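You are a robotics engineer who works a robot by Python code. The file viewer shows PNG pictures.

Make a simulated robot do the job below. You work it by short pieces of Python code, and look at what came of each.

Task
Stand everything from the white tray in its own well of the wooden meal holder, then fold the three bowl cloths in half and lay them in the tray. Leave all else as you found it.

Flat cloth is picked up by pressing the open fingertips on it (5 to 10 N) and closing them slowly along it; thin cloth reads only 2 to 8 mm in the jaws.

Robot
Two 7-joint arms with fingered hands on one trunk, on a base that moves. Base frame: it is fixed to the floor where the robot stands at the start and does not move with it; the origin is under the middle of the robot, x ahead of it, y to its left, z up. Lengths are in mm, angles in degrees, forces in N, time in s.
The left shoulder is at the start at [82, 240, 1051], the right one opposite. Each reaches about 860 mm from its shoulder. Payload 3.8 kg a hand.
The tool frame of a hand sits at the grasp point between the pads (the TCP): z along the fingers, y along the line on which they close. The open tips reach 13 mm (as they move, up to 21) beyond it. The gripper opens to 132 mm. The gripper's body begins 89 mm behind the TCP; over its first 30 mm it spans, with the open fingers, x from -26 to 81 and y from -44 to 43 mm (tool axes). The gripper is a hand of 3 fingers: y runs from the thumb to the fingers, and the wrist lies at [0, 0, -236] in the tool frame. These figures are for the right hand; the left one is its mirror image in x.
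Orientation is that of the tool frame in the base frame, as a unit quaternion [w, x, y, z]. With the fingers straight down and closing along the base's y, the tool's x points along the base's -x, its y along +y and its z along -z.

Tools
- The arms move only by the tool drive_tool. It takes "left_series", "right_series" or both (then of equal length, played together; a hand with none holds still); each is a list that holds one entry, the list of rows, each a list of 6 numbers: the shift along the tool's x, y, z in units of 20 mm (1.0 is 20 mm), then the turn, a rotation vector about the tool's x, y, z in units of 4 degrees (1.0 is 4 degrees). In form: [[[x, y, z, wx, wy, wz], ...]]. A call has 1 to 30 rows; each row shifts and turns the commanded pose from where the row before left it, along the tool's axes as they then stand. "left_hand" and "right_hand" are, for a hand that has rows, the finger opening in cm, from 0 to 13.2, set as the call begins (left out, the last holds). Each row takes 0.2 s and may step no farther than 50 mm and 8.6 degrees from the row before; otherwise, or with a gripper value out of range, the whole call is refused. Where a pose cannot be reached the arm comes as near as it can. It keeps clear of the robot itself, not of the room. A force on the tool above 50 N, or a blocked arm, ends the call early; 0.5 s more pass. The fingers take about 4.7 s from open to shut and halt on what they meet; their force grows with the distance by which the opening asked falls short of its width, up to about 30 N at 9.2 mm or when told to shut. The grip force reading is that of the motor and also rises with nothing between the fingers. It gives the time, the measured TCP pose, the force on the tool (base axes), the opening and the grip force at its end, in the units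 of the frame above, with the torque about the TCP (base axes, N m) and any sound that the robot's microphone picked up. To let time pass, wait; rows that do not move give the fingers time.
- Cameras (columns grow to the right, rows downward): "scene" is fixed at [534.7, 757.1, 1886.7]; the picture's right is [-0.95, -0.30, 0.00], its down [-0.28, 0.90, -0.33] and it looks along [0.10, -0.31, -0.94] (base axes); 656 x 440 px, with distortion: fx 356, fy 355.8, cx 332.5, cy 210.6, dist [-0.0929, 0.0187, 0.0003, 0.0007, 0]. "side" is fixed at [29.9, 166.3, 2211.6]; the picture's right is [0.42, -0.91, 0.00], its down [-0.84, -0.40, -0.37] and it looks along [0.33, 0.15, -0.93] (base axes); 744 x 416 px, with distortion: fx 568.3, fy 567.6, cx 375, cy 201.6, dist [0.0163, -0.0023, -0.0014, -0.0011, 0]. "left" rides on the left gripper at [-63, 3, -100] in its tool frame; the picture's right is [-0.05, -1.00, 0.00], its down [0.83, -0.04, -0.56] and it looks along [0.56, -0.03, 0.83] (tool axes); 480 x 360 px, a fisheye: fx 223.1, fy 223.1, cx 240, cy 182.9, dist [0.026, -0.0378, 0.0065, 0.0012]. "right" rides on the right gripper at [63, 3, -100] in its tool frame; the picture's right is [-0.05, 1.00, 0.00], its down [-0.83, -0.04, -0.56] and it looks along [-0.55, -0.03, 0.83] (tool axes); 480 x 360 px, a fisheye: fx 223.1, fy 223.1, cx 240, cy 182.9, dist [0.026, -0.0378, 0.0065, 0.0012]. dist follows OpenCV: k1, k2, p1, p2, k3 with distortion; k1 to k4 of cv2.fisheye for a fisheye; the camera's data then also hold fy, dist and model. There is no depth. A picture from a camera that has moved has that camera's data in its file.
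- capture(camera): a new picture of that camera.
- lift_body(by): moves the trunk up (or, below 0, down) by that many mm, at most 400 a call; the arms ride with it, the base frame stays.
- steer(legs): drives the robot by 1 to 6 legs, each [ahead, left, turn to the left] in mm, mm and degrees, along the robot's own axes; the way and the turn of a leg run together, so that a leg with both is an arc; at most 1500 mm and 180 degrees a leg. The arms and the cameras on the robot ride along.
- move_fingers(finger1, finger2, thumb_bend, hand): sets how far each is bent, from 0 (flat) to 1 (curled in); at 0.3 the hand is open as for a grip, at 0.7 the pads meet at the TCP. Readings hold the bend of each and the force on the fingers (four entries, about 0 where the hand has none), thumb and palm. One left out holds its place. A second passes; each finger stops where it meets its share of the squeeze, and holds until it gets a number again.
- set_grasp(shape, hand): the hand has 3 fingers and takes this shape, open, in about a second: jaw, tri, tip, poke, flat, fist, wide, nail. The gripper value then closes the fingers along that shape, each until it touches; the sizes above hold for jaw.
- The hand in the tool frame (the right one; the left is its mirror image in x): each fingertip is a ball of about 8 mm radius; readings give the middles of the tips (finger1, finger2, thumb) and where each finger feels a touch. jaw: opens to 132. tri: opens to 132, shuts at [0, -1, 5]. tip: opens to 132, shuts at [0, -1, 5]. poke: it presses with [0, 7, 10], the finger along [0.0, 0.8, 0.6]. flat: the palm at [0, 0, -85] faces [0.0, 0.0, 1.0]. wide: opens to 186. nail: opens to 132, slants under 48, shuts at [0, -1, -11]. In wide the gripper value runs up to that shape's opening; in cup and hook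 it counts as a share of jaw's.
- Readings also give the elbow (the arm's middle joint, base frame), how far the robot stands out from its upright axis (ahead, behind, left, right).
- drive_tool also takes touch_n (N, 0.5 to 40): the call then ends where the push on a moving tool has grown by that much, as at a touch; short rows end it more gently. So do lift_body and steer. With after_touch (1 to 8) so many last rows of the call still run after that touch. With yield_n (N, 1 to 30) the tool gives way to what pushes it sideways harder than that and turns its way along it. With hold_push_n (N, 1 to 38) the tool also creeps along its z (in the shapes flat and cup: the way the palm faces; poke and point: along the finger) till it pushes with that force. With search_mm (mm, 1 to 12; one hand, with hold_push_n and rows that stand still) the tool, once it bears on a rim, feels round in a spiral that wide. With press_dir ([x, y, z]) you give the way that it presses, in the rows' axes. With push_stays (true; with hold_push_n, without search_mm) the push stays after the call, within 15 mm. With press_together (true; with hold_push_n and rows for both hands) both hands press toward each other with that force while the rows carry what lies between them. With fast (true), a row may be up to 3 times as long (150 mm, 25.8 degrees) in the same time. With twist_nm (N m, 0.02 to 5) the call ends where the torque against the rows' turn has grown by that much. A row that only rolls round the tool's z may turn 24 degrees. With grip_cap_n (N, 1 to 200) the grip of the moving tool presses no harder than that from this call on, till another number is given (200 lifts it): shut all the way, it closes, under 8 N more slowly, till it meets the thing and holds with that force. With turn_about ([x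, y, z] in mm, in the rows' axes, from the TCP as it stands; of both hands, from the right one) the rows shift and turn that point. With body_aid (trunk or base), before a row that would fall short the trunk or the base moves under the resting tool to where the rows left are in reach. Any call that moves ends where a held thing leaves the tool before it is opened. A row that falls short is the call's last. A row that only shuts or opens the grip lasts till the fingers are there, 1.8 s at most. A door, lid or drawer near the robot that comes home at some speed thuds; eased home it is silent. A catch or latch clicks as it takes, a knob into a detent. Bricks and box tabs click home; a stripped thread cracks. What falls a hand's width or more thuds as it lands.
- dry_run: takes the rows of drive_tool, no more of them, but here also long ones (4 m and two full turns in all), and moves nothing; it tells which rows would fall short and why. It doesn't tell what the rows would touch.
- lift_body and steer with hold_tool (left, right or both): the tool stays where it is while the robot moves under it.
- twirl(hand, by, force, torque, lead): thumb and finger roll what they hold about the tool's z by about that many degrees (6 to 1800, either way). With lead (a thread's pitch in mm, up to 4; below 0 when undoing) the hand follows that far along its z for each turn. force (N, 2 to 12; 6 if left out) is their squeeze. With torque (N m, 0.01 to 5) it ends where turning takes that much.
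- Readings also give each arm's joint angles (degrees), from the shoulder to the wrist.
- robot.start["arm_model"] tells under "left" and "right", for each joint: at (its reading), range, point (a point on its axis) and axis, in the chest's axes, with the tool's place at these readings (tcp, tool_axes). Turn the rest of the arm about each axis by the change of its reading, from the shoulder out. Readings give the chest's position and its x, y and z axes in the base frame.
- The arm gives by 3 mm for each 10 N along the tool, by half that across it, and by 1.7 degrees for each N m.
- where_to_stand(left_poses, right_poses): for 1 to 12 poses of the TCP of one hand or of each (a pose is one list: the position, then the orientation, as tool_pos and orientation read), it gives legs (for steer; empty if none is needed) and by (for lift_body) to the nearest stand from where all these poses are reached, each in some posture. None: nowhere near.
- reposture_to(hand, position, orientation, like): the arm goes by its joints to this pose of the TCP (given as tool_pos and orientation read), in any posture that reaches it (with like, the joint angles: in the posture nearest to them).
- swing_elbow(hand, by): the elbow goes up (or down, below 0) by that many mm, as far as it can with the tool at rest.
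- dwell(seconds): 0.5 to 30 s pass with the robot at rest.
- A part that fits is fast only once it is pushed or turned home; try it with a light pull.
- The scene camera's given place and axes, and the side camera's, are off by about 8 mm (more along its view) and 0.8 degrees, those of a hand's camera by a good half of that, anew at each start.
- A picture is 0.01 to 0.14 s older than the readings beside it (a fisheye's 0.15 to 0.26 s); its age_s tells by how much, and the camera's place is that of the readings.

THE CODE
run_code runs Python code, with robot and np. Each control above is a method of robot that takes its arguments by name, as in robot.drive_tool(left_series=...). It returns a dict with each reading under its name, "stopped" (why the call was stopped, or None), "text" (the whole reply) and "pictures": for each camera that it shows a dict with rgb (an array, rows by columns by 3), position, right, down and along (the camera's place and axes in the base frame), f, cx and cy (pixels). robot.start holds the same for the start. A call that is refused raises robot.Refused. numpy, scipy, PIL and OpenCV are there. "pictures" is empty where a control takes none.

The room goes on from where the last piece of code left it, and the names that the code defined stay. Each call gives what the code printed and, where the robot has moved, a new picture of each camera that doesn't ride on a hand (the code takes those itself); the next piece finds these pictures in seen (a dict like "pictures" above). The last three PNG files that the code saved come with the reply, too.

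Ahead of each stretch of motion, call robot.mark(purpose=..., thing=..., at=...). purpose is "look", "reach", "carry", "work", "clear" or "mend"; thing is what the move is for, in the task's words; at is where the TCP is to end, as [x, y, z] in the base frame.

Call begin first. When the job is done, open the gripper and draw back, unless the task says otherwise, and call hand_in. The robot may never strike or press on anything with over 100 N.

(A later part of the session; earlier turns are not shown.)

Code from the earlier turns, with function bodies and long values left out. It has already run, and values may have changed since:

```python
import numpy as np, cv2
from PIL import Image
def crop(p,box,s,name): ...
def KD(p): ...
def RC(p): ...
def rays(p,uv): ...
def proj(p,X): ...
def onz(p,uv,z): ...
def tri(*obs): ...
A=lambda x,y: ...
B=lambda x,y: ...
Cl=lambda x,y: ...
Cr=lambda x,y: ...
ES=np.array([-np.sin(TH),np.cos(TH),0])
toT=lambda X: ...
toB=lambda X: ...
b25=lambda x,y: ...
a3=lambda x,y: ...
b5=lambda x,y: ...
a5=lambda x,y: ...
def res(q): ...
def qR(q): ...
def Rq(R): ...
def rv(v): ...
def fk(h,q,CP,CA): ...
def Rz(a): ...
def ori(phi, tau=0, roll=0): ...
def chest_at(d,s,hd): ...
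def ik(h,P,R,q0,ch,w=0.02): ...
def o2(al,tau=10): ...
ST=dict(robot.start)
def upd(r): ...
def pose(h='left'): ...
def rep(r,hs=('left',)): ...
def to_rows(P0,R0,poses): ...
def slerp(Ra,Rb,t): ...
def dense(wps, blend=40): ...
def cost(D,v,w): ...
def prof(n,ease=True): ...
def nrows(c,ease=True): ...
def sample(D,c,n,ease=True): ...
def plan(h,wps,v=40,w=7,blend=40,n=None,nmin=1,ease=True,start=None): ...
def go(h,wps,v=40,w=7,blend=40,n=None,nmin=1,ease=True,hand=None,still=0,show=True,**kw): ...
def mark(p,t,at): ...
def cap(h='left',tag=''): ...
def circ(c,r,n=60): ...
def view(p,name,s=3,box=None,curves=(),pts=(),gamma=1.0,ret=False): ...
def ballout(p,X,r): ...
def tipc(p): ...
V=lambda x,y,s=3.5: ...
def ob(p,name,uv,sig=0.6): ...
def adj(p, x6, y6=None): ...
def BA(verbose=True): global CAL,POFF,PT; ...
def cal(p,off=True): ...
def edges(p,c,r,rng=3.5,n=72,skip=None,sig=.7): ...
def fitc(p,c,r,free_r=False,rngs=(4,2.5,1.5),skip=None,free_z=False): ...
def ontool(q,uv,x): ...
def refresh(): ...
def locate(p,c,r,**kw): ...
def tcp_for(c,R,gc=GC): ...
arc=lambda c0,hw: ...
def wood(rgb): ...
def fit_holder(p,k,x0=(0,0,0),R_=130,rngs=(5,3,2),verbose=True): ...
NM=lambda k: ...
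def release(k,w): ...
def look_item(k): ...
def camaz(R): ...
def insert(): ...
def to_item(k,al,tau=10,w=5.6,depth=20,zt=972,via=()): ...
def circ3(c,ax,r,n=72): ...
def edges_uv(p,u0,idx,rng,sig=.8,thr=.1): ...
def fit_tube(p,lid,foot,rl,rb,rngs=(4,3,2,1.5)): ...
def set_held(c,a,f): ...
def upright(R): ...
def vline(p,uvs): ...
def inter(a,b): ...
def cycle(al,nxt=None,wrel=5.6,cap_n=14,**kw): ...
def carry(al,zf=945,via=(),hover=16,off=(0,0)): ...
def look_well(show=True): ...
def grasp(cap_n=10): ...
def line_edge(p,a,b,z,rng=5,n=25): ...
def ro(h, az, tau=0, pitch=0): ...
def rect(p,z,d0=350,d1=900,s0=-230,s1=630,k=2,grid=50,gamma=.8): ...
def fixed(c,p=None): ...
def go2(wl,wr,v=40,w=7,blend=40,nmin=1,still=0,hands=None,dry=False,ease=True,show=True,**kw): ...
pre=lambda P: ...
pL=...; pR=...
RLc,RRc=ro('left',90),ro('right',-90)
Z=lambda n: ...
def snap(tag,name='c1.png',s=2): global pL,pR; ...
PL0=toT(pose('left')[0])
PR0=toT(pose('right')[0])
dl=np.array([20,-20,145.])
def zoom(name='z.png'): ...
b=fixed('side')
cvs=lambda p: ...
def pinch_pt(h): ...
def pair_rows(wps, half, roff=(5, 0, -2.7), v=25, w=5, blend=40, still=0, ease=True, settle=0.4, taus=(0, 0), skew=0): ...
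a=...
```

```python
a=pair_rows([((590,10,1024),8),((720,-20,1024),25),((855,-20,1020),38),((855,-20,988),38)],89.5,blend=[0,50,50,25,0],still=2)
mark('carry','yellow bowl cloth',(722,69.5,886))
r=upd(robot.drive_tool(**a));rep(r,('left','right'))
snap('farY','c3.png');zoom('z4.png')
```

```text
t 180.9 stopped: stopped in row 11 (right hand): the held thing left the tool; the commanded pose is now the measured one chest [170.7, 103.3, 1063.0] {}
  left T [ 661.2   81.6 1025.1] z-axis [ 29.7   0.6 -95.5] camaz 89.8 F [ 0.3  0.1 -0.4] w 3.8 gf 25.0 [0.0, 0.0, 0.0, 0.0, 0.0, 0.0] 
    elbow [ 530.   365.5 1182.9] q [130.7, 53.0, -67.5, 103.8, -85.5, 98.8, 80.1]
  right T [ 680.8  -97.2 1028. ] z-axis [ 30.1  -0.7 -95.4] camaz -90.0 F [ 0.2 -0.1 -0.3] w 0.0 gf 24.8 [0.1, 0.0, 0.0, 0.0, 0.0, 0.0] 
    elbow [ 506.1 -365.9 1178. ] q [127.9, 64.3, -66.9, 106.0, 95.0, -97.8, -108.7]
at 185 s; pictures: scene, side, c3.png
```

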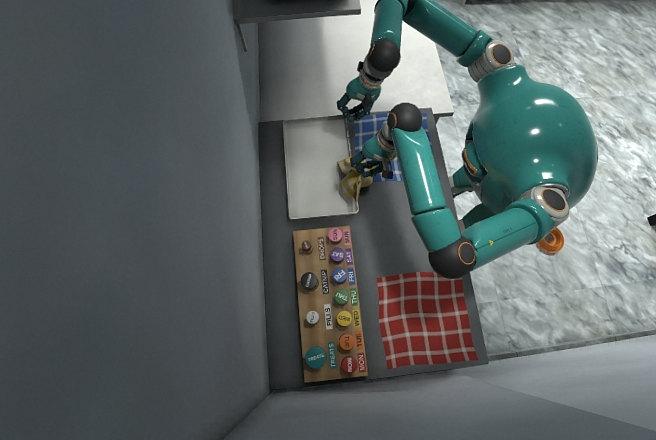

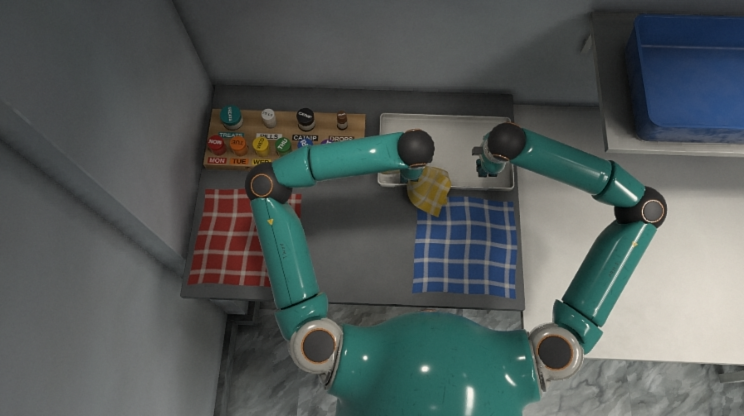

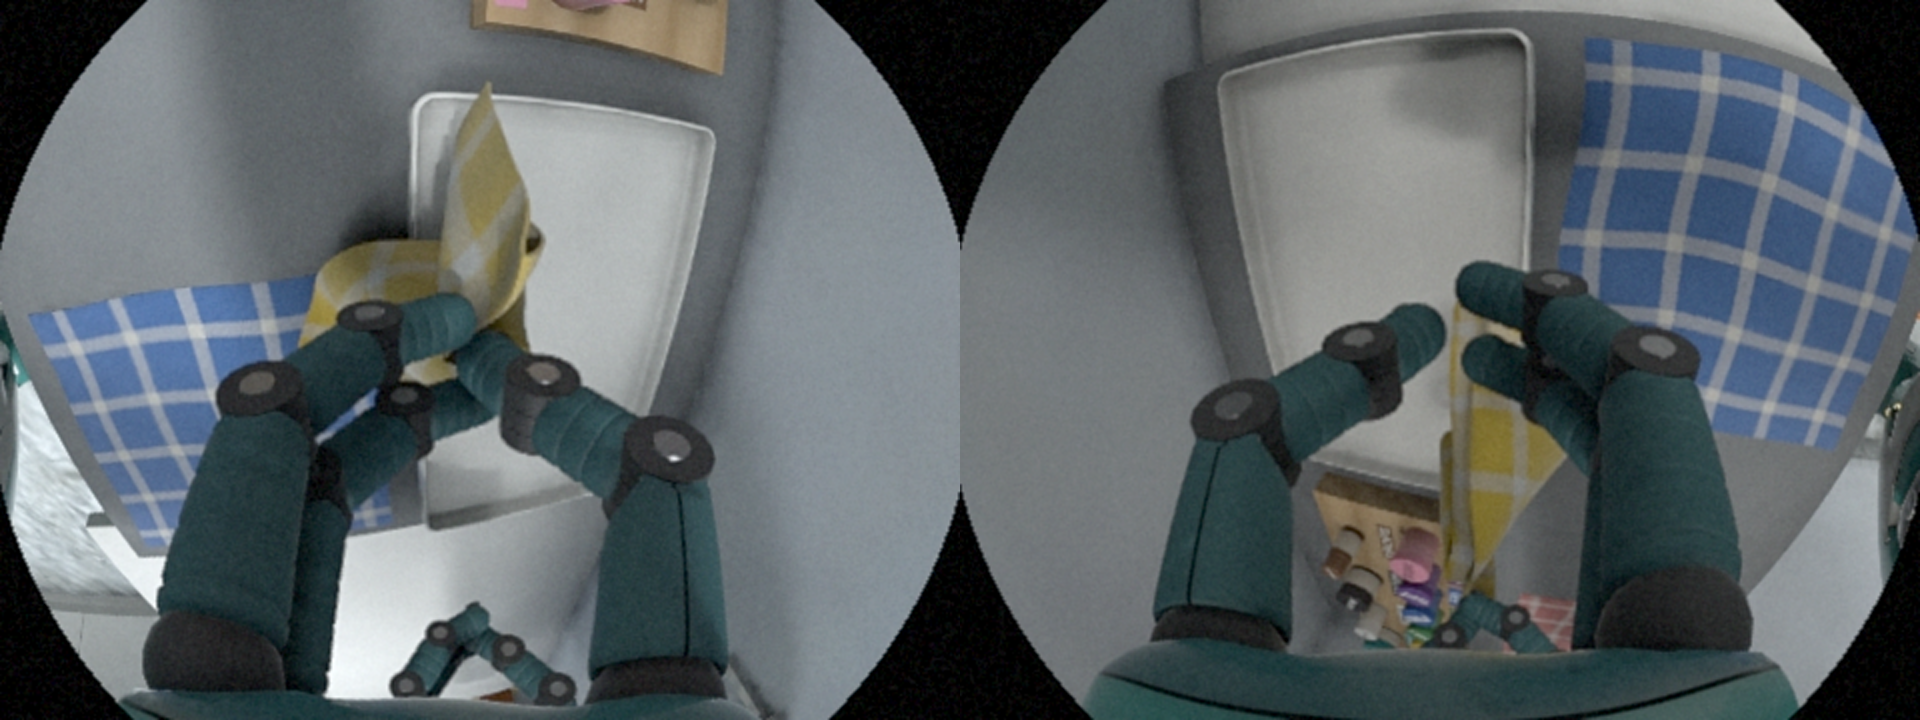

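```python
print(r['text'])
b=fixed('side');a_=fixed('scene')
Image.fromarray(np.hstack([view(b,'',10,box=(385,145,475,230),gamma=.7,ret=True),view(a_,'',10,box=(320,135,405,220),gamma=.7,ret=True)])).save('z5.png')
Image.fromarray(np.hstack([view(pL,'',5,box=(130,25,310,250),gamma=.7,ret=True),view(pR,'',5,box=(190,115,350,340),gamma=.7,ret=True)])).save('z6.png')
```

```text
clock: 180.9
left_tool_pos: [576.2, 334.5, 1025.1]
left_orientation: [-0.127, 0.824, -0.547, 0.08]
left_force: [0.2, 0.2, -0.4]
left_wrist_torque: [-0.03, -0.01, -0.01]
left_grip_width: 3.8
left_finger_force: 25.0
left_shape: jaw
left_bend: [0.72, 0.76, 0.68]
left_finger forces: [0.0, 0.0, 0.0, 0.0, 0.0, 0.0]
left_fingertips: [[-11.8, 3.9, 2.3], [12.3, -5.3, 0.4], [0.4, -6.9, 1.5]]
left_joint angles: [130.7, 53.0, -67.5, 103.8, -85.5, 98.8, 80.1]
left_elbow: [344.1, 544.1, 1182.9]
right_tool_pos: [664.3, 177.7, 1028.0]
right_orientation: [-0.125, 0.825, -0.544, 0.087]
right_force: [0.2, 0.0, -0.3]
right_wrist_torque: [-0.02, 0.01, 0.0]
right_grip_width: 0.0
right_finger_force: 24.8
right_shape: jaw
right_bend: [0.72, 0.7, 0.94]
right_finger forces: [0.1, 0.0, 0.0, 0.0, 0.0, 0.0]
right_fingertips: [[12.4, 6.8, 1.6], [-12.6, 11.7, 3.0], [0.3, 9.6, -2.8]]
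right_joint angles: [127.9, 64.3, -66.9, 106.0, 95.0, -97.8, -108.7]
right_elbow: [609.1, -138.0, 1178.0]
left joints allow a turn about the tool's z of: [250.0, -90.0]
right joints allow a turn about the tool's z of: [280.0, -60.0]
trunk travel left (down, up): [-364.0, 118.0]
robot x, y, heading: [128.5, 86.2, 23.4]
stands out: [560.0, 280.0, 400.0, 460.0]
chest position: [170.7, 103.3, 1063.0]
chest axes: [[0.8119, 0.3495, -0.4676], [-0.3953, 0.9186, 0.0002], [0.4296, 0.1847, 0.884]]
stopped in row 11 (right hand): the held thing left the tool; the commanded pose is now the measured one
at 188 s; pictures: z5.png, z6.png
```

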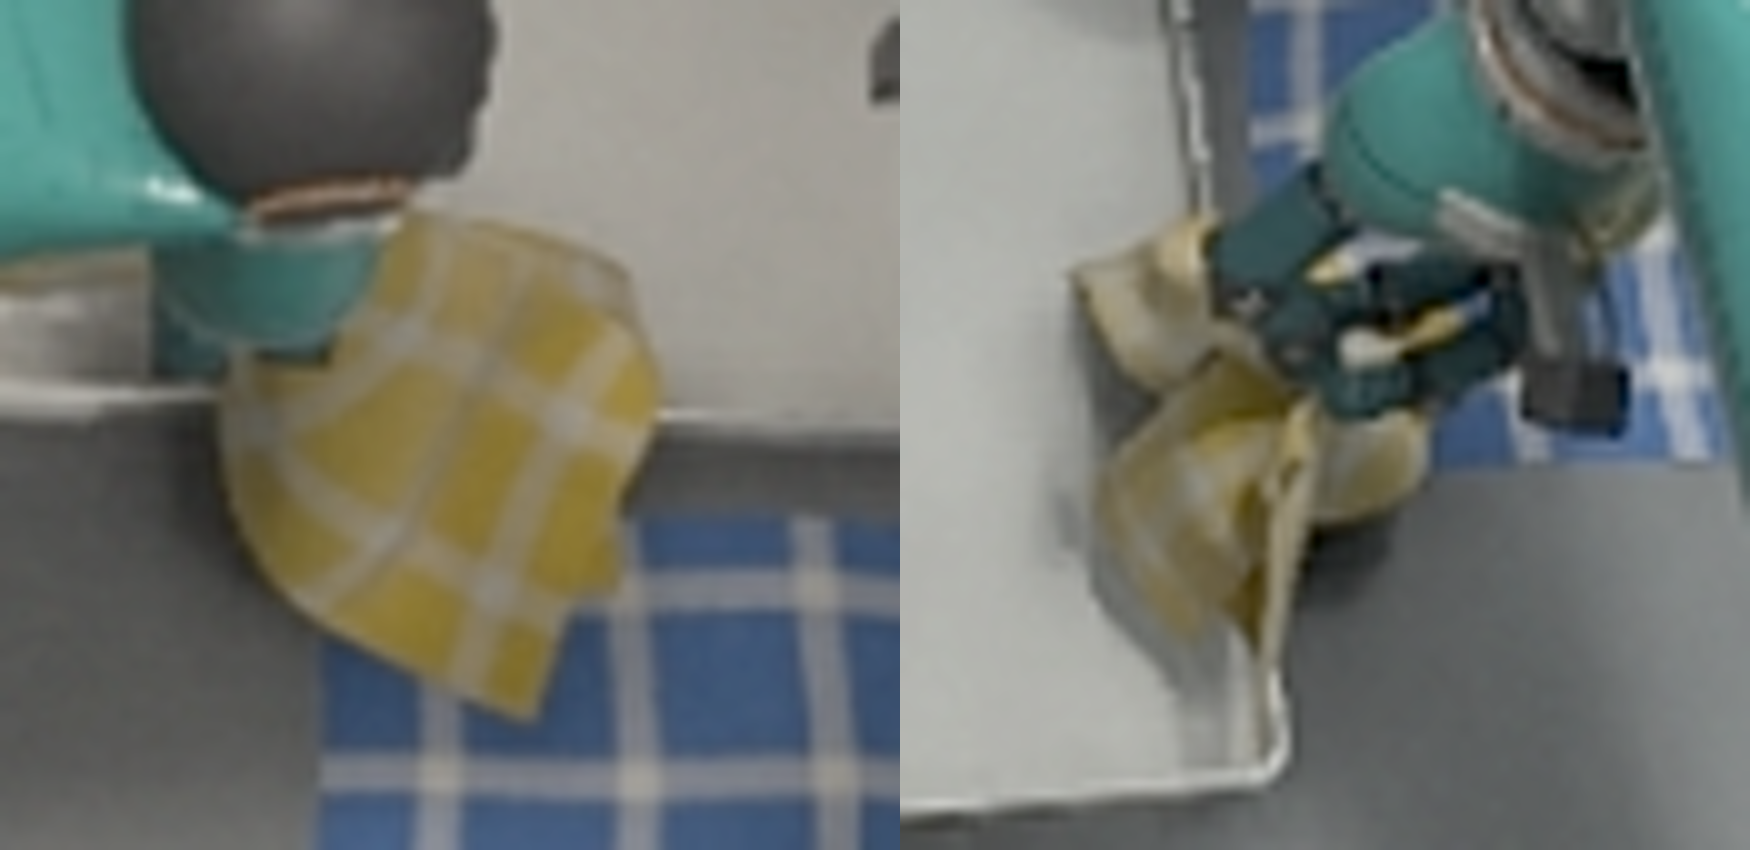

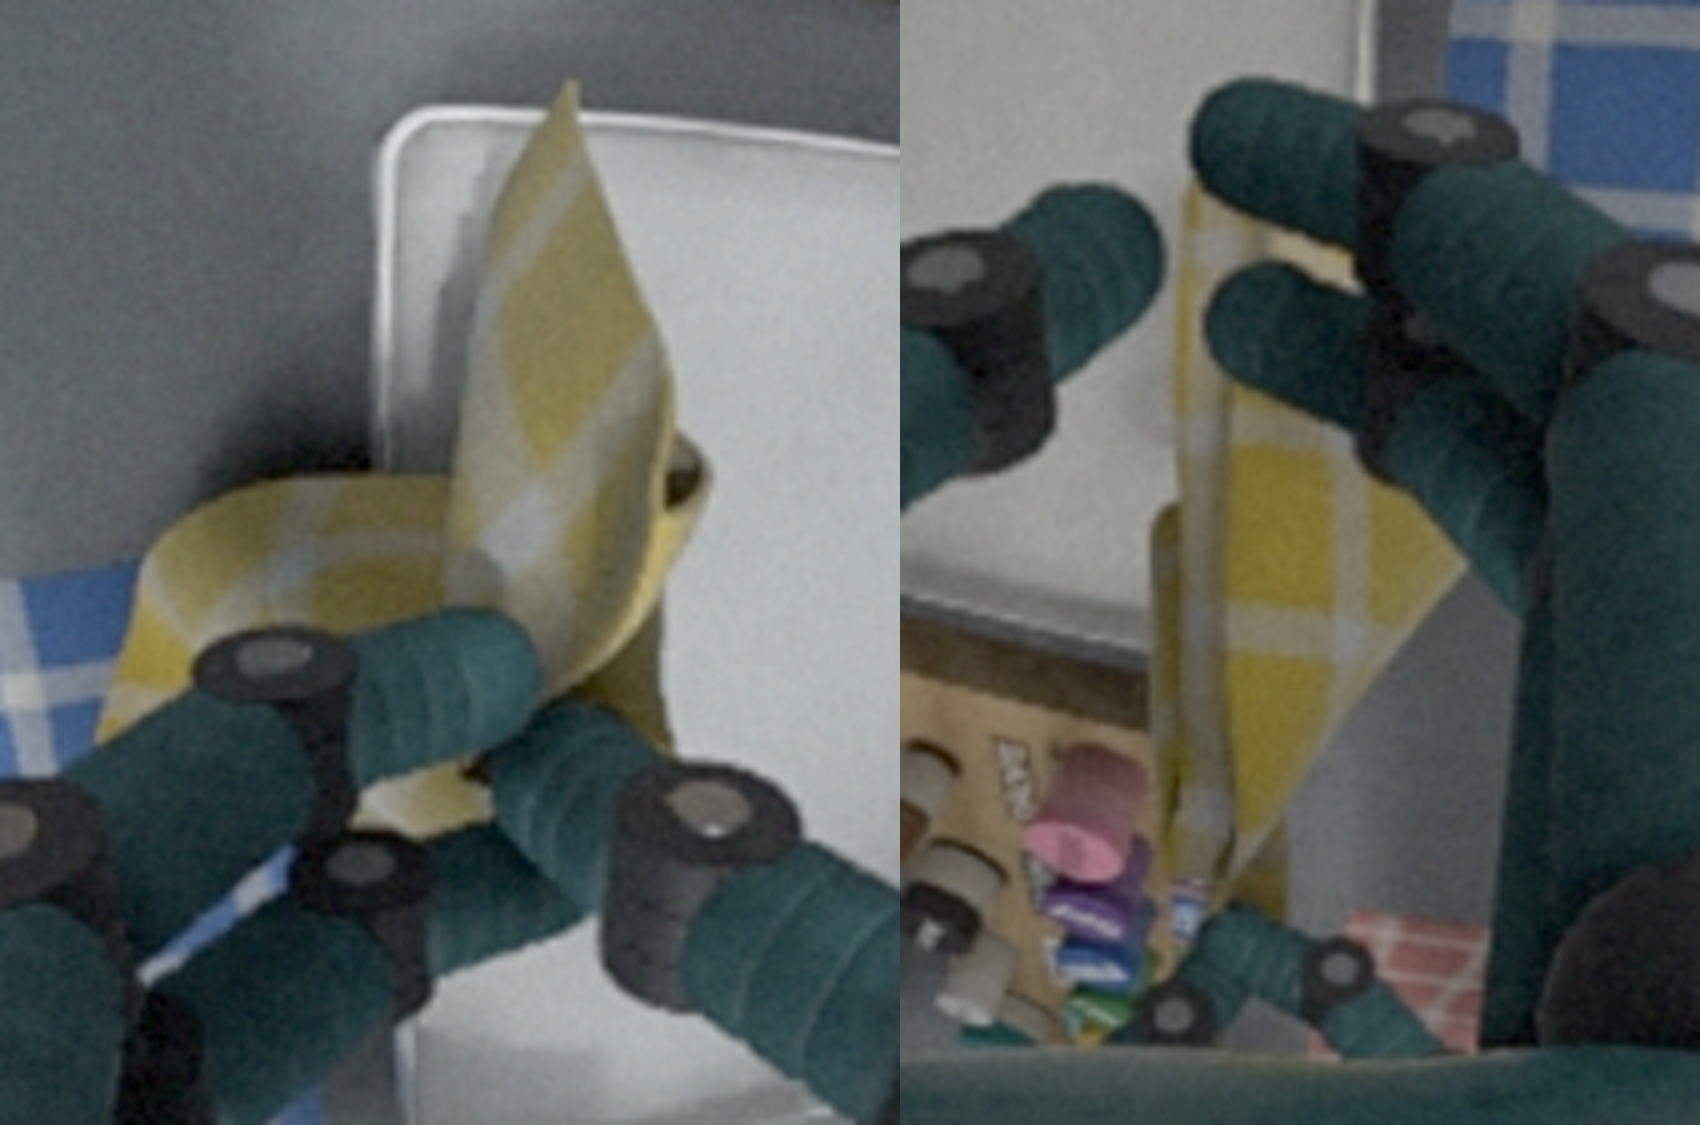

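```python
def chest_now(): return np.array(ST['chest position']),np.array(ST['chest axes']).T
ch=chest_now();ql=np.array(ST['left_joint angles']);qr=np.array(ST['right_joint angles'])
for al,tau,P in((55,45,(610,250,1130)),(45,50,(630,260,1130)),(65,40,(600,260,1130)),(50,40,(630,240,1130))):
    Rl=ro('left',al,tau);q,e,pts=ik('left',toB(P),Rl,ql,ch);print(al,tau,'L',q,round(e,1),toT(pts[3]),toT(pts[5]))
    Pr=np.array(P)+toT(Rl[:,0])*182;Rr=ro('right',al-180,-tau);q,e,pts=ik('right',toB(Pr),Rr,qr,ch);print('   R',Pr,q,round(e,1),toT(pts[3]),toT(pts[5]))
Pl,Rl0=pose('left');Pl=toT(Pl)
Rl=ro('left',52,45)
rows=plan('left',[(Pl+[-3,12,95],slerp(Rl0,Rl,.55)),((620,250,1130),Rl)],v=20,w=5,blend=45)
print(len(rows),robot.dry_run(left_series=[rows])['text'])
```

```text
55 45 L [ 167.    64.5 -102.1  116.4  -80.3  112.    36.1] 1.8 [ 422.8  399.  1310.5] [ 514.1  114.5 1296.9]
   R [ 536.2  144.6 1001.3] [113.1  37.1 -52.  132.2  64.2 -86.  -27.6] 0.0 [ 566.1 -248.5 1078.7] [ 440.3    7.7 1168.5]
45 50 L [162.1  68.8 -96.7 121.9 -90.8 112.   28.2] 0.0 [ 427.6  421.7 1290.5] [ 501.9  132.1 1282. ]
   R [547.3 177.3 990.6] [110.2  25.7 -54.3 129.6  47.8 -96.6 -19.1] 0.0 [ 567.6 -190.7 1042.9] [ 419.3   49.3 1142.5]
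65 40 L [ 167.    65.9 -103.6  112.4  -74.7  112.    41.1] 11.0 [ 420.8  406.1 1307.7] [ 535.   129.6 1308.6]
   R [ 541.1  133.6 1013. ] [118.2  44.9 -54.5 126.8  79.6 -75.2 -43. ] 0.0 [ 556.6 -281.8 1116.9] [ 476.9   -4.  1194.1]
50 40 L [160.7  65.8 -94.5 112.2 -82.1 112.   29. ] 0.0 [ 438.   406.9 1291.8] [ 532.3  123.7 1311.1]
   R [ 540.4  133.2 1013. ] [120.6  39.1 -54.6 128.8  72.4 -86.8 -23.2] 0.0 [ 562.3 -247.7 1121.8] [ 442.8   16.9 1194.1]
16 every row is in reach
left fingertips at the last pose, as now bent (base frame): [[470.0, 486.0, 1136.0], [475.0, 464.0, 1121.0], [479.0, 473.0, 1128.0]]
at 188 s; pictures: scene, side
```

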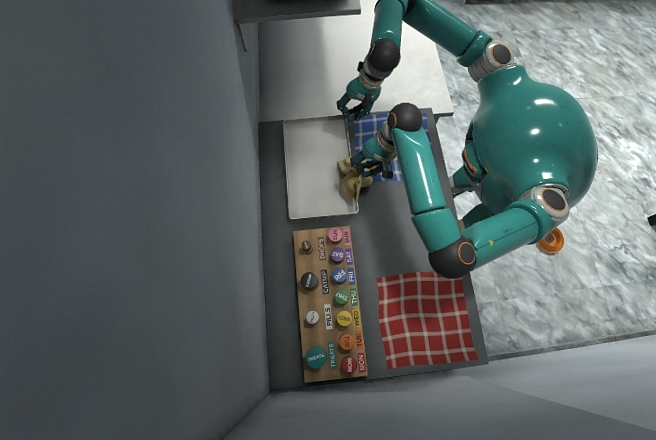

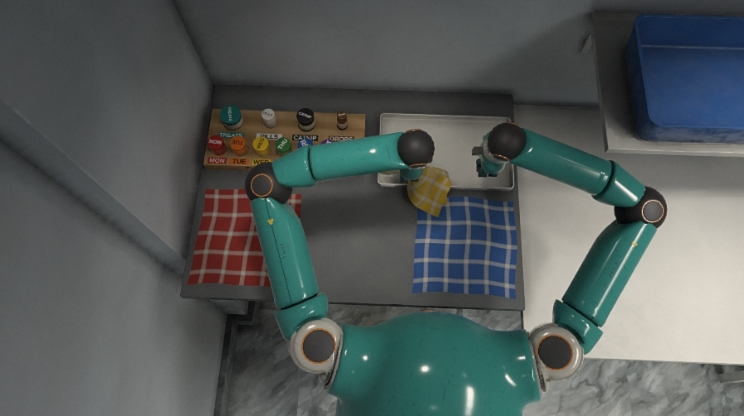

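```python
Rr=ro('right',52-180,-45);Pr0,Rr0=pose('right');Pr0=toT(Pr0)
wl=[(Pl+[-3,12,95],slerp(Rl0,Rl,.55)),((620,250,1130),Rl)]
wr=[((580,-80,1025),slerp(Rr0,Rr,.5)),((505,40,1015),Rr)]
go2(wl,wr,v=18,w=5,blend=45,dry=True)
mark('mend','yellow bowl cloth',(620,250,1130))
r=go2(wl,wr,v=18,w=5,blend=45,still=3,right_hand=7.0)
print(r['left_fingertips'])
snap('hangY','c4.png')
def zoom(name,sb=(270,100,450,290),db=(290,100,530,290),s=5):
    global fa,fb
    fa=fixed('scene');fb=fixed('side')
    Image.fromarray(np.hstack([view(fa,'',s,box=sb,gamma=.8,ret=True),view(fb,'',s,box=db,gamma=.8,ret=True)])).save(name)
zoom('z7.png',(320,160,440,280),(280,120,420,240),7)
```

```text
16 right hand would fall short: row 14, 15, 16 (row 14: joint 4, 6 at its end (1 is at the shoulder); short by 16.0 mm and 3.0 degrees; another posture of the arm reaches the last pose; with body_aid the robot looks for a place from which the rows are in reach)
left fingertips at the last pose, as now bent (base frame): [[470.0, 486.0, 1136.0], [475.0, 465.0, 1121.0], [479.0, 473.0, 1128.0]]
right fingertips at the last pose, as now bent (base frame): [[444.0, 231.0, 1003.0], [447.0, 247.0, 1021.0], [453.0, 236.0, 1013.0]]
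t 191.7 stopped: None chest [170.3, 103.6, 1062.4] {}
  left T [ 624.9  229.5 1128.3] z-axis [ 42.2  53.3 -73.3] camaz 55.7 F [ 0.8 -1.  -0.9] w 0.3 gf 24.4 [0.0, 0.0, 0.0, 0.0, 0.0, 0.0] 
    elbow [ 448.   392.6 1290.9] q [159.3, 62.8, -92.6, 112.9, -82.9, 115.0, 36.5]
  right T [ 524.2    9.3 1017.6] z-axis [ 40.2  50.5 -76.4] camaz -121.4 F [ 0.1 -0.2 -0.5] w 69.4 gf 0.2 [0.0, 0.1, 0.1, 0.1, 0.1, 0.0] 
    elbow [ 548.9 -286.2  988.2] q [94.3, 36.5, -17.4, 143.8, 78.7, -114.9, -41.5]
[[-12.4, 5.1, 4.1], [12.3, -4.6, 1.2], [-0.3, -7.9, 1.7]]
at 195 s; pictures: scene, side, c4.png, z7.png
```

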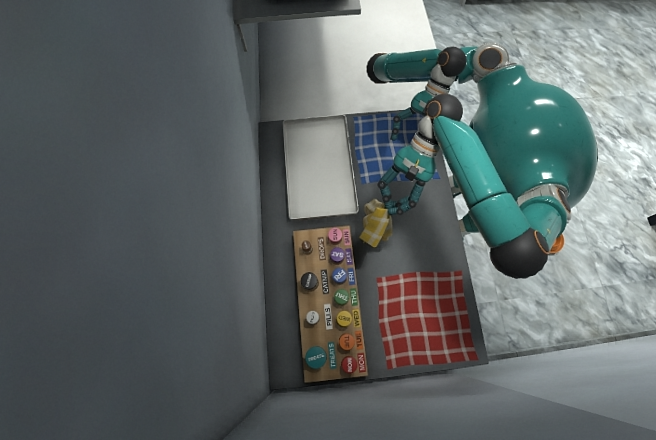

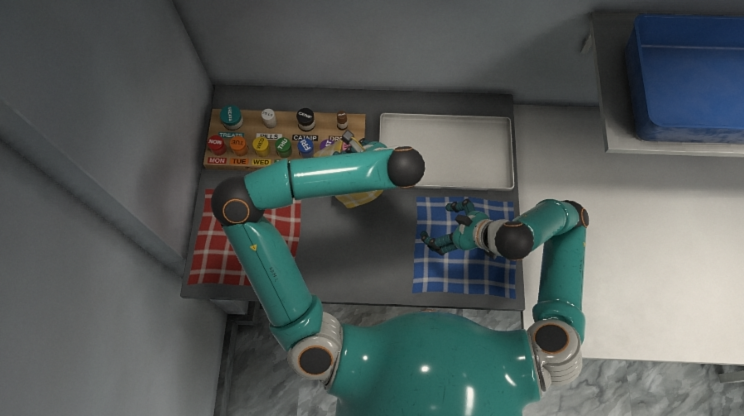

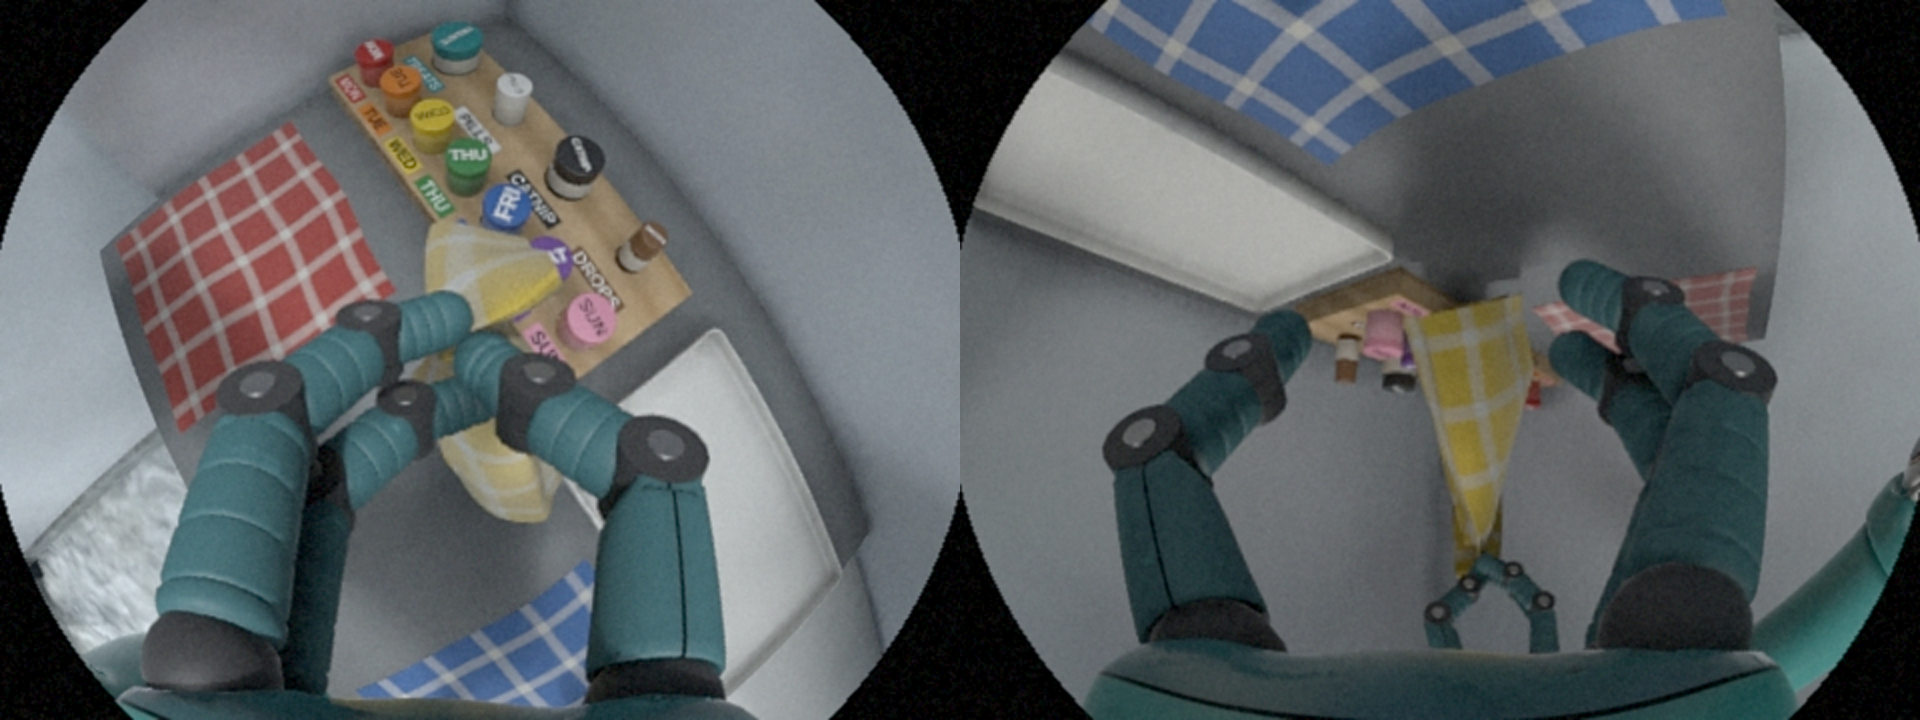

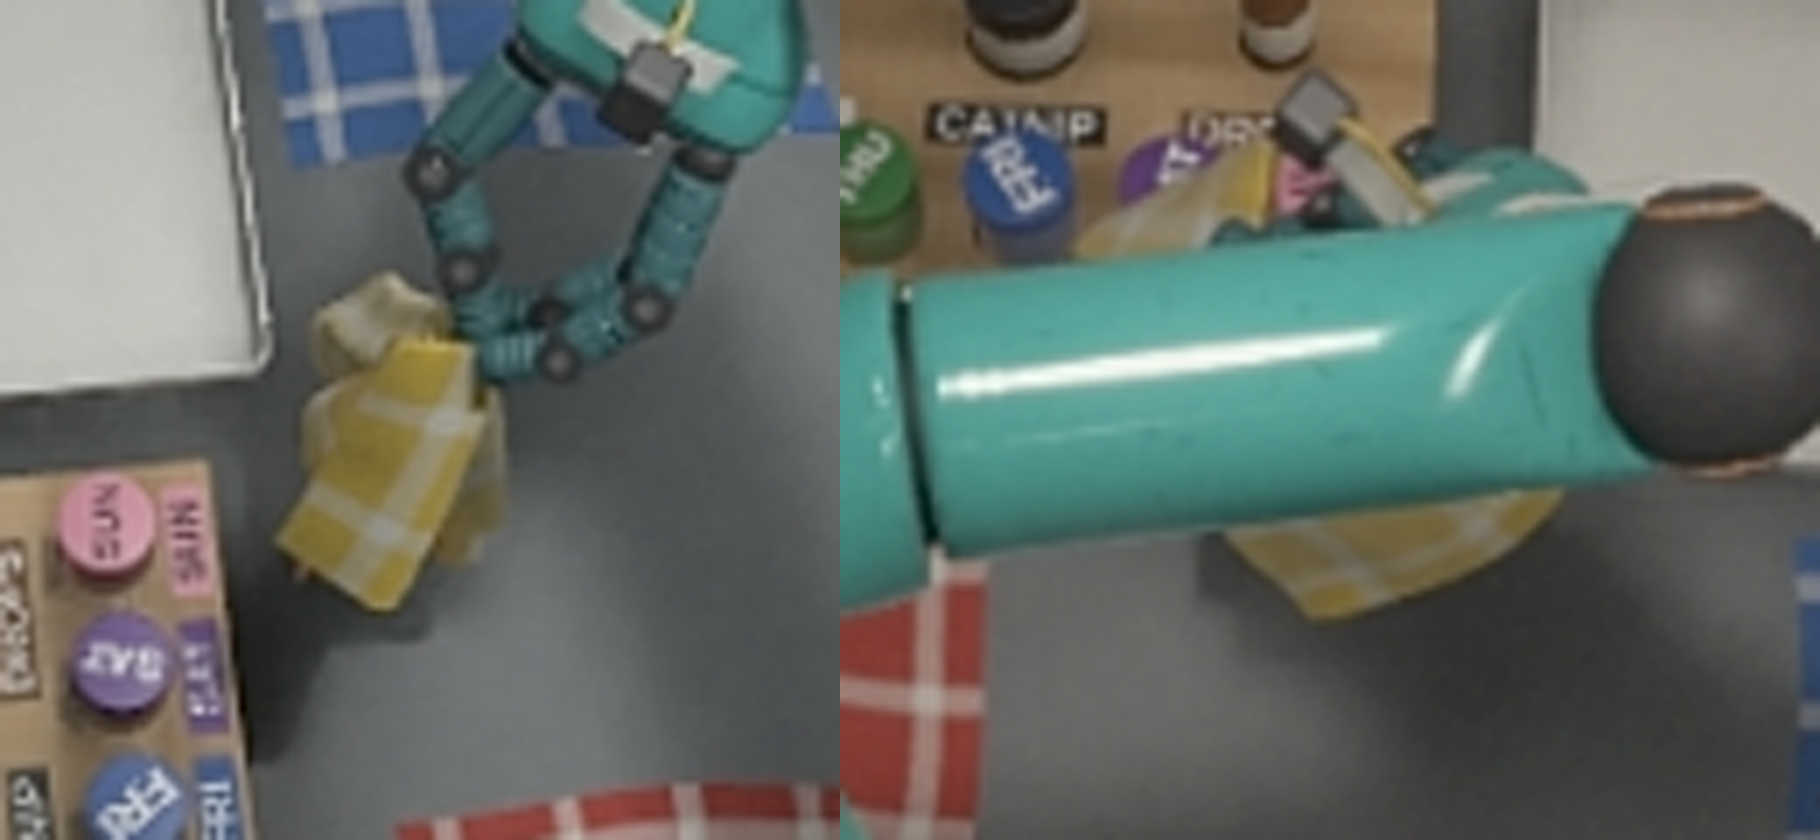

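```python
Image.fromarray(np.hstack([view(pR,'',7,box=(205,135,305,300),gamma=.6,ret=True),view(pL,'',7,box=(195,100,300,265),gamma=.7,ret=True)])).save('z8.png')
Image.fromarray(view(fa,'',16,box=(350,190,400,255),gamma=.7,ret=True)).save('z9.png')
```

```text
at 195 s; pictures: z8.png, z9.png
```

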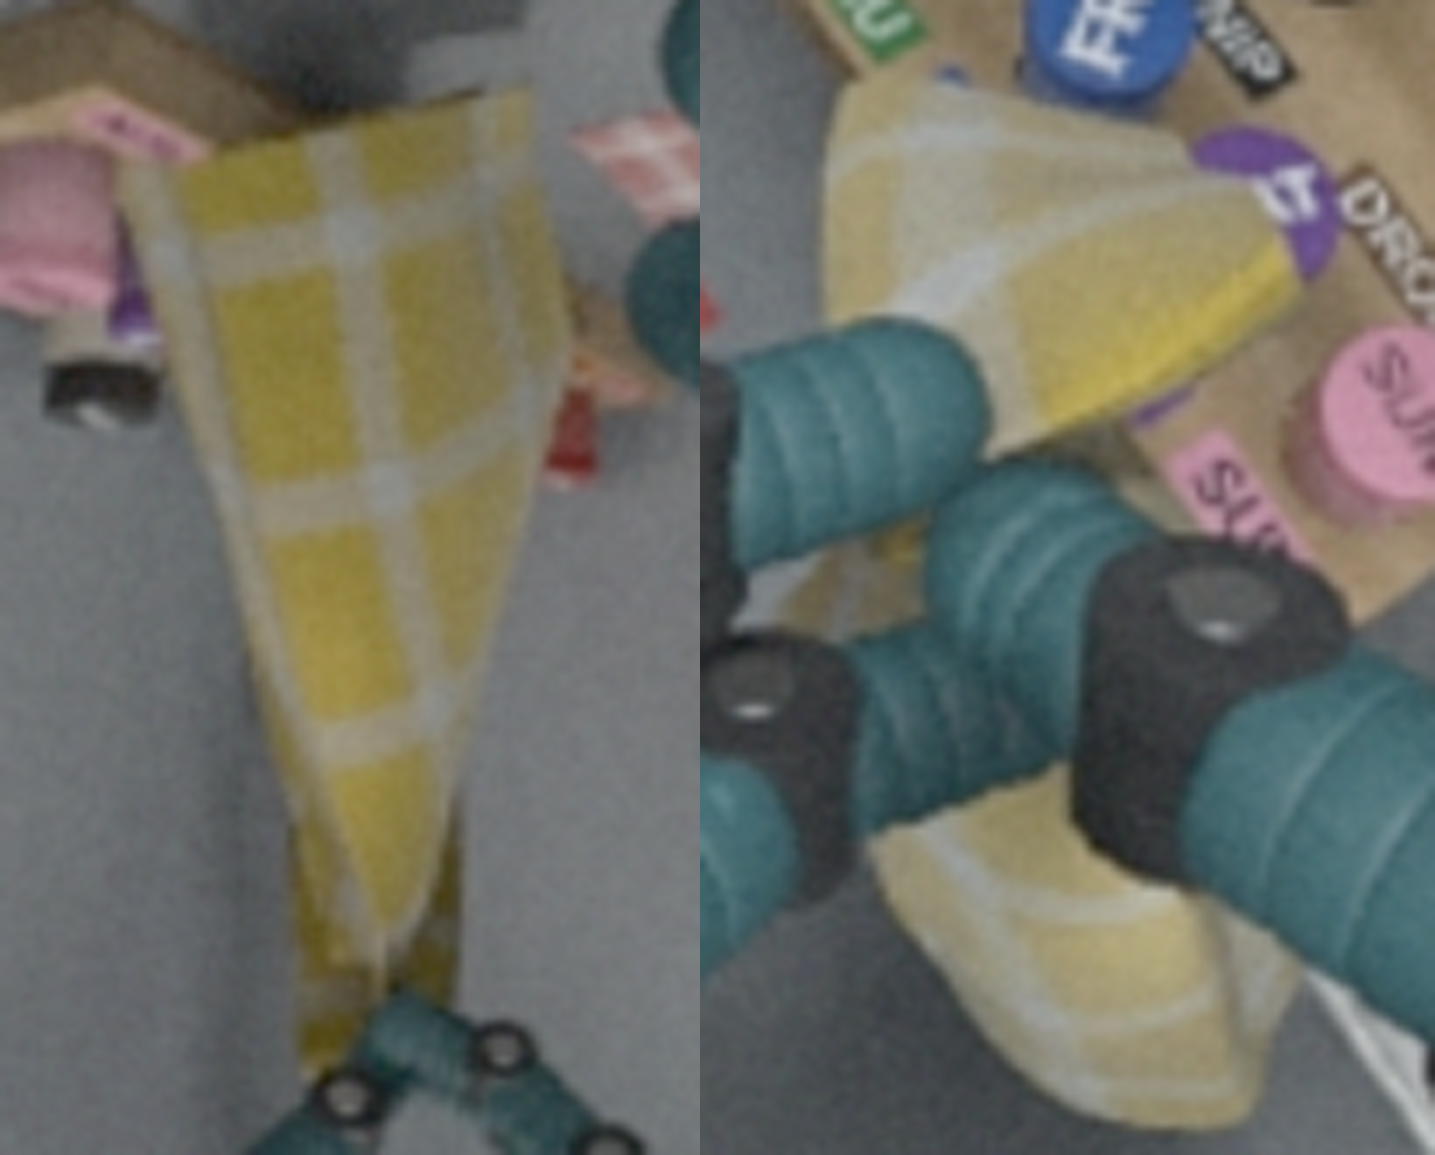

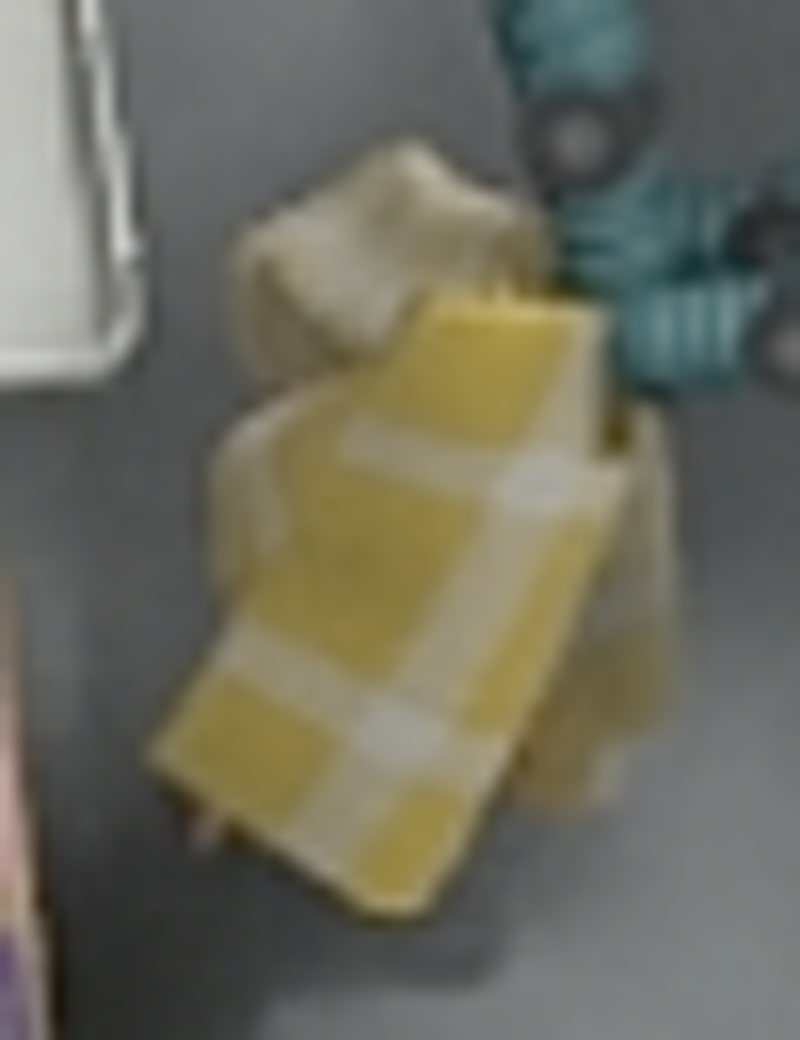

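```python
qL,qR_=cal(pL,False),cal(pR,False)
U=lambda x,y,box,s,x0=0:(box[0]+(x-x0+.5)/s-.5,box[1]+(y+.5)/s-.5)
R_=lambda x,y:U(x,y,(205,135),7);L_=lambda x,y:U(x,y,(195,100),7,700);S_=lambda x,y:U(x,y,(350,190),16);D_=lambda x,y:U(x,y,(280,120),7,840)
def T(*o): X,e=tri(*o);return toT(X),round(e,1)
print('ridge end R-L',T((qR_,R_(125,168)),(qL,L_(1245,1112))),'R-S',T((qR_,R_(125,168)),(fa,S_(410,150))),'L-S',T((qL,L_(1245,1112)),(fa,S_(410,150))))
print('row1 mid',T((qR_,R_(175,260)),(qL,L_(1225,1082))))
print('row2 mid',T((qR_,R_(235,510)),(qL,L_(1205,1005))))
print('row1 2nd',T((qR_,R_(350,235)),(qL,L_(1075,1088))),'row2 2nd',T((qR_,R_(392,488)),(qL,L_(1050,1025))),'row3 2nd',T((qR_,R_(435,715)),(qL,L_(1010,890))))
print('corner',T((qR_,R_(530,90)),(fb,D_(1320,618))),T((qR_,R_(530,90)),(fa,S_(570,800))))
print('left corner',T((qL,L_(850,85)),(fa,S_(400,915))),T((qL,L_(1150,130)),(fa,S_(150,765))))
for z in (900,915,930):print(z,toT(onz(fa,[S_(410,150),S_(250,250),S_(230,450),S_(570,800),S_(660,430)],z))[:,:2].tolist())
```

```text
ridge end R-L (array([638.4, 127.9, 941.8]), np.float64(5.5)) R-S (array([634.8, 133.8, 941. ]), np.float64(12.1)) L-S (array([630.5, 142.2, 958.7]), np.float64(6.2))
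row1 mid (array([636.4, 140.1, 957.4]), np.float64(4.3))
row2 mid (array([ 637.1,  163.7, 1002.6]), np.float64(4.4))
row1 2nd (array([610.7, 156.8, 952.4]), np.float64(1.2)) row2 2nd (array([612.9, 176.8, 998.5]), np.float64(0.8)) row3 2nd (array([ 617.3,  201.5, 1042. ]), np.float64(0.1))
corner (array([599.1, 224. , 894.5]), np.float64(6.2)) (array([610.8, 247.8, 885. ]), np.float64(5.7))
left corner (array([ 661.9,  304.4, 1044. ]), np.float64(1.1)) (array([ 695.9,  276.4, 1039.6]), np.float64(2.0))
900 [[618.8998684856143, 126.78464372183318], [651.4376455303403, 143.36032245112892], [660.4184432084156, 181.72266888569277], [608.3479863273848, 253.99431959461745], [581.0390098146788, 186.33500843309616]]
915 [[621.4304872280057, 132.31539170141414], [653.4772665781617, 148.64094209432], [662.3225432908903, 186.42439760982143], [611.0378338273507, 257.60546324798105], [584.1409519851065, 190.9671365793722]]
930 [[623.9611059703973, 137.8461396809951], [655.5168876259829, 153.92156173751118], [664.2266433733648, 191.12612633395005], [613.7276813273165, 261.21660690134456], [587.2428941555344, 195.5992647256483]]
at 195 s; pictures: none, as the robot has not moved
```

```python
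Rg=ro('right',-92,-58);zt_=toT(Rg[:,2]);print(zt_*100,toT(Rg[:,0])*100,toT(Rg[:,1])*100)
G=np.array([635,149,972.])+zt_*20;PG=G-zt_*72
rows=plan('right',[(PG,Rg),(G,Rg)],v=25,w=6)
print(len(rows),robot.dry_run(right_series=[rows])['text'])
for P in(PG,G):
    q,e,pts=ik('right',toB(P),Rg,np.array(ST['right_joint angles']),chest_now());print(q,e,toT(pts[3]),toT(pts[5]))
```

```text
[  3.   84.8 -53. ] [ -1.8 -53.  -84.8] [-99.9   3.5   0. ]
11 every row is in reach
right fingertips at the last pose, as now bent (base frame): [[480.0, 384.0, 949.0], [476.0, 397.0, 969.0], [559.0, 421.0, 960.0]]
[  80.2   25.9  -13.7  109.3   79.5  -87.4 -104.5] 0.016366244618199736 [ 518.1 -256.1  897.1] [ 626.5  -95.3 1124.9]
[  80.9   22.2  -23.4  104.7   73.6  -78.8 -105.3] 0.01761546375051865 [ 517.5 -231.2  890.9] [ 628.6  -34.3 1086.8]
at 200 s; pictures: scene, side
```

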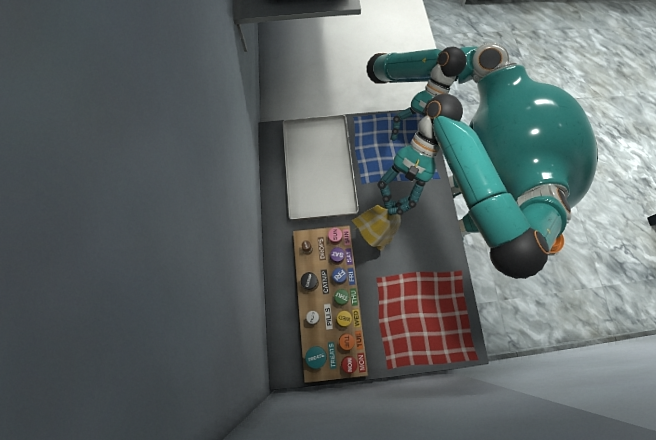

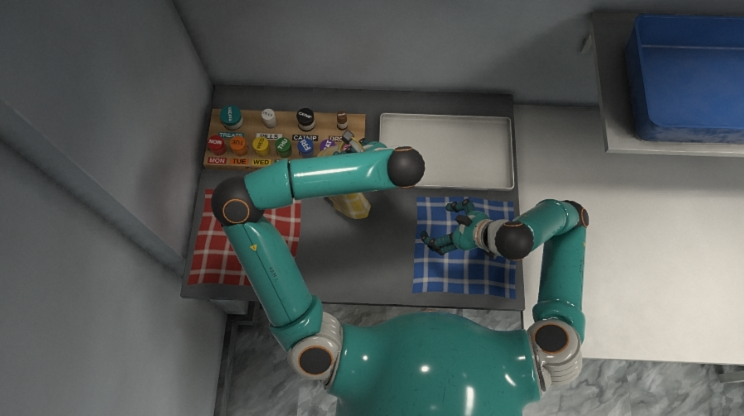

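```python
ims=[]
for i in range(4):
    r=upd(robot.dwell(seconds=0.7))
    pR=cap('right','hang%d'%i);pL=cap('left','hang%d'%i);fa=fixed('scene')
    ims.append(np.vstack([view(pR,'',3,box=(190,135,330,300),gamma=.6,ret=True),view(fa,'',7,box=(345,190,405,260),gamma=.7,ret=True)]))
    print(r['clock'],r['left_grip_width'],r['left_force'],r['left_fingertips'])
Image.fromarray(np.hstack(ims)).save('z10.png')
q0=np.array(ST['right_joint angles']);ch=chest_now()
q,e,pts=ik('right',toB(PG),Rg,np.array([125,45,-70,105,100,-50,-90.]),ch);print(q,e,toT(pts[3]))
for t in np.linspace(0,1,6):
    p_,R__,pts=fk('right',q0+(q-q0)*t,*ch);print(toT(p_),toT(R__[:,2])*100,toT(pts[3]),toT(pts[5]))
```

```text
204.3 0.0 [0.8, -0.3, -0.7] [[-12.4, 5.1, 4.1], [12.3, -4.6, 1.2], [-0.1, -5.7, 1.1]]
207.4 0.0 [0.8, -0.4, -0.7] [[-12.4, 5.1, 4.1], [12.3, -4.6, 1.2], [-0.1, -5.7, 1.1]]
210.4 0.0 [0.8, -0.3, -0.7] [[-12.7, 4.1, 4.4], [12.3, -4.6, 1.2], [-0.1, -5.7, 1.1]]
213.7 0.0 [0.8, -0.3, -0.7] [[-12.7, 4.1, 4.4], [12.3, -4.6, 1.2], [0.4, -4.9, 0.4]]
[ 106.    59.9  -60.2  110.6  110.5  -42.7 -108.8] 0.009317544025830212 [ 523.1 -371.8 1076.3]
[ 523.6    9.6 1018. ] [ 40.2  50.6 -76.3] [ 549.1 -285.8  988.4] [ 428.6 -110.  1198.4]
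[ 513.4   43.6 1003.8] [ 21.8  54.9 -80.7] [ 548.4 -302.6 1007.3] [ 461.8  -86.  1194.6]
[512.6  71.1 994.1] [  5.6  59.6 -80.1] [ 545.5 -319.7 1025.8] [ 499.4  -69.7 1183.5]
[528.9  93.3 990.9] [ -4.9  66.7 -74.3] [ 540.3 -336.9 1043.5] [ 540.6  -64.3 1166.7]
[568.6 107.2 993.4] [ -6.4  76.  -64.7] [ 532.8 -354.3 1060.4] [ 583.7  -72.3 1146.4]
[633.5 104.9 999.6] [  3.   84.8 -53. ] [ 523.1 -371.8 1076.3] [ 626.5  -95.3 1124.9]
at 215 s; pictures: scene, side, z10.png
```

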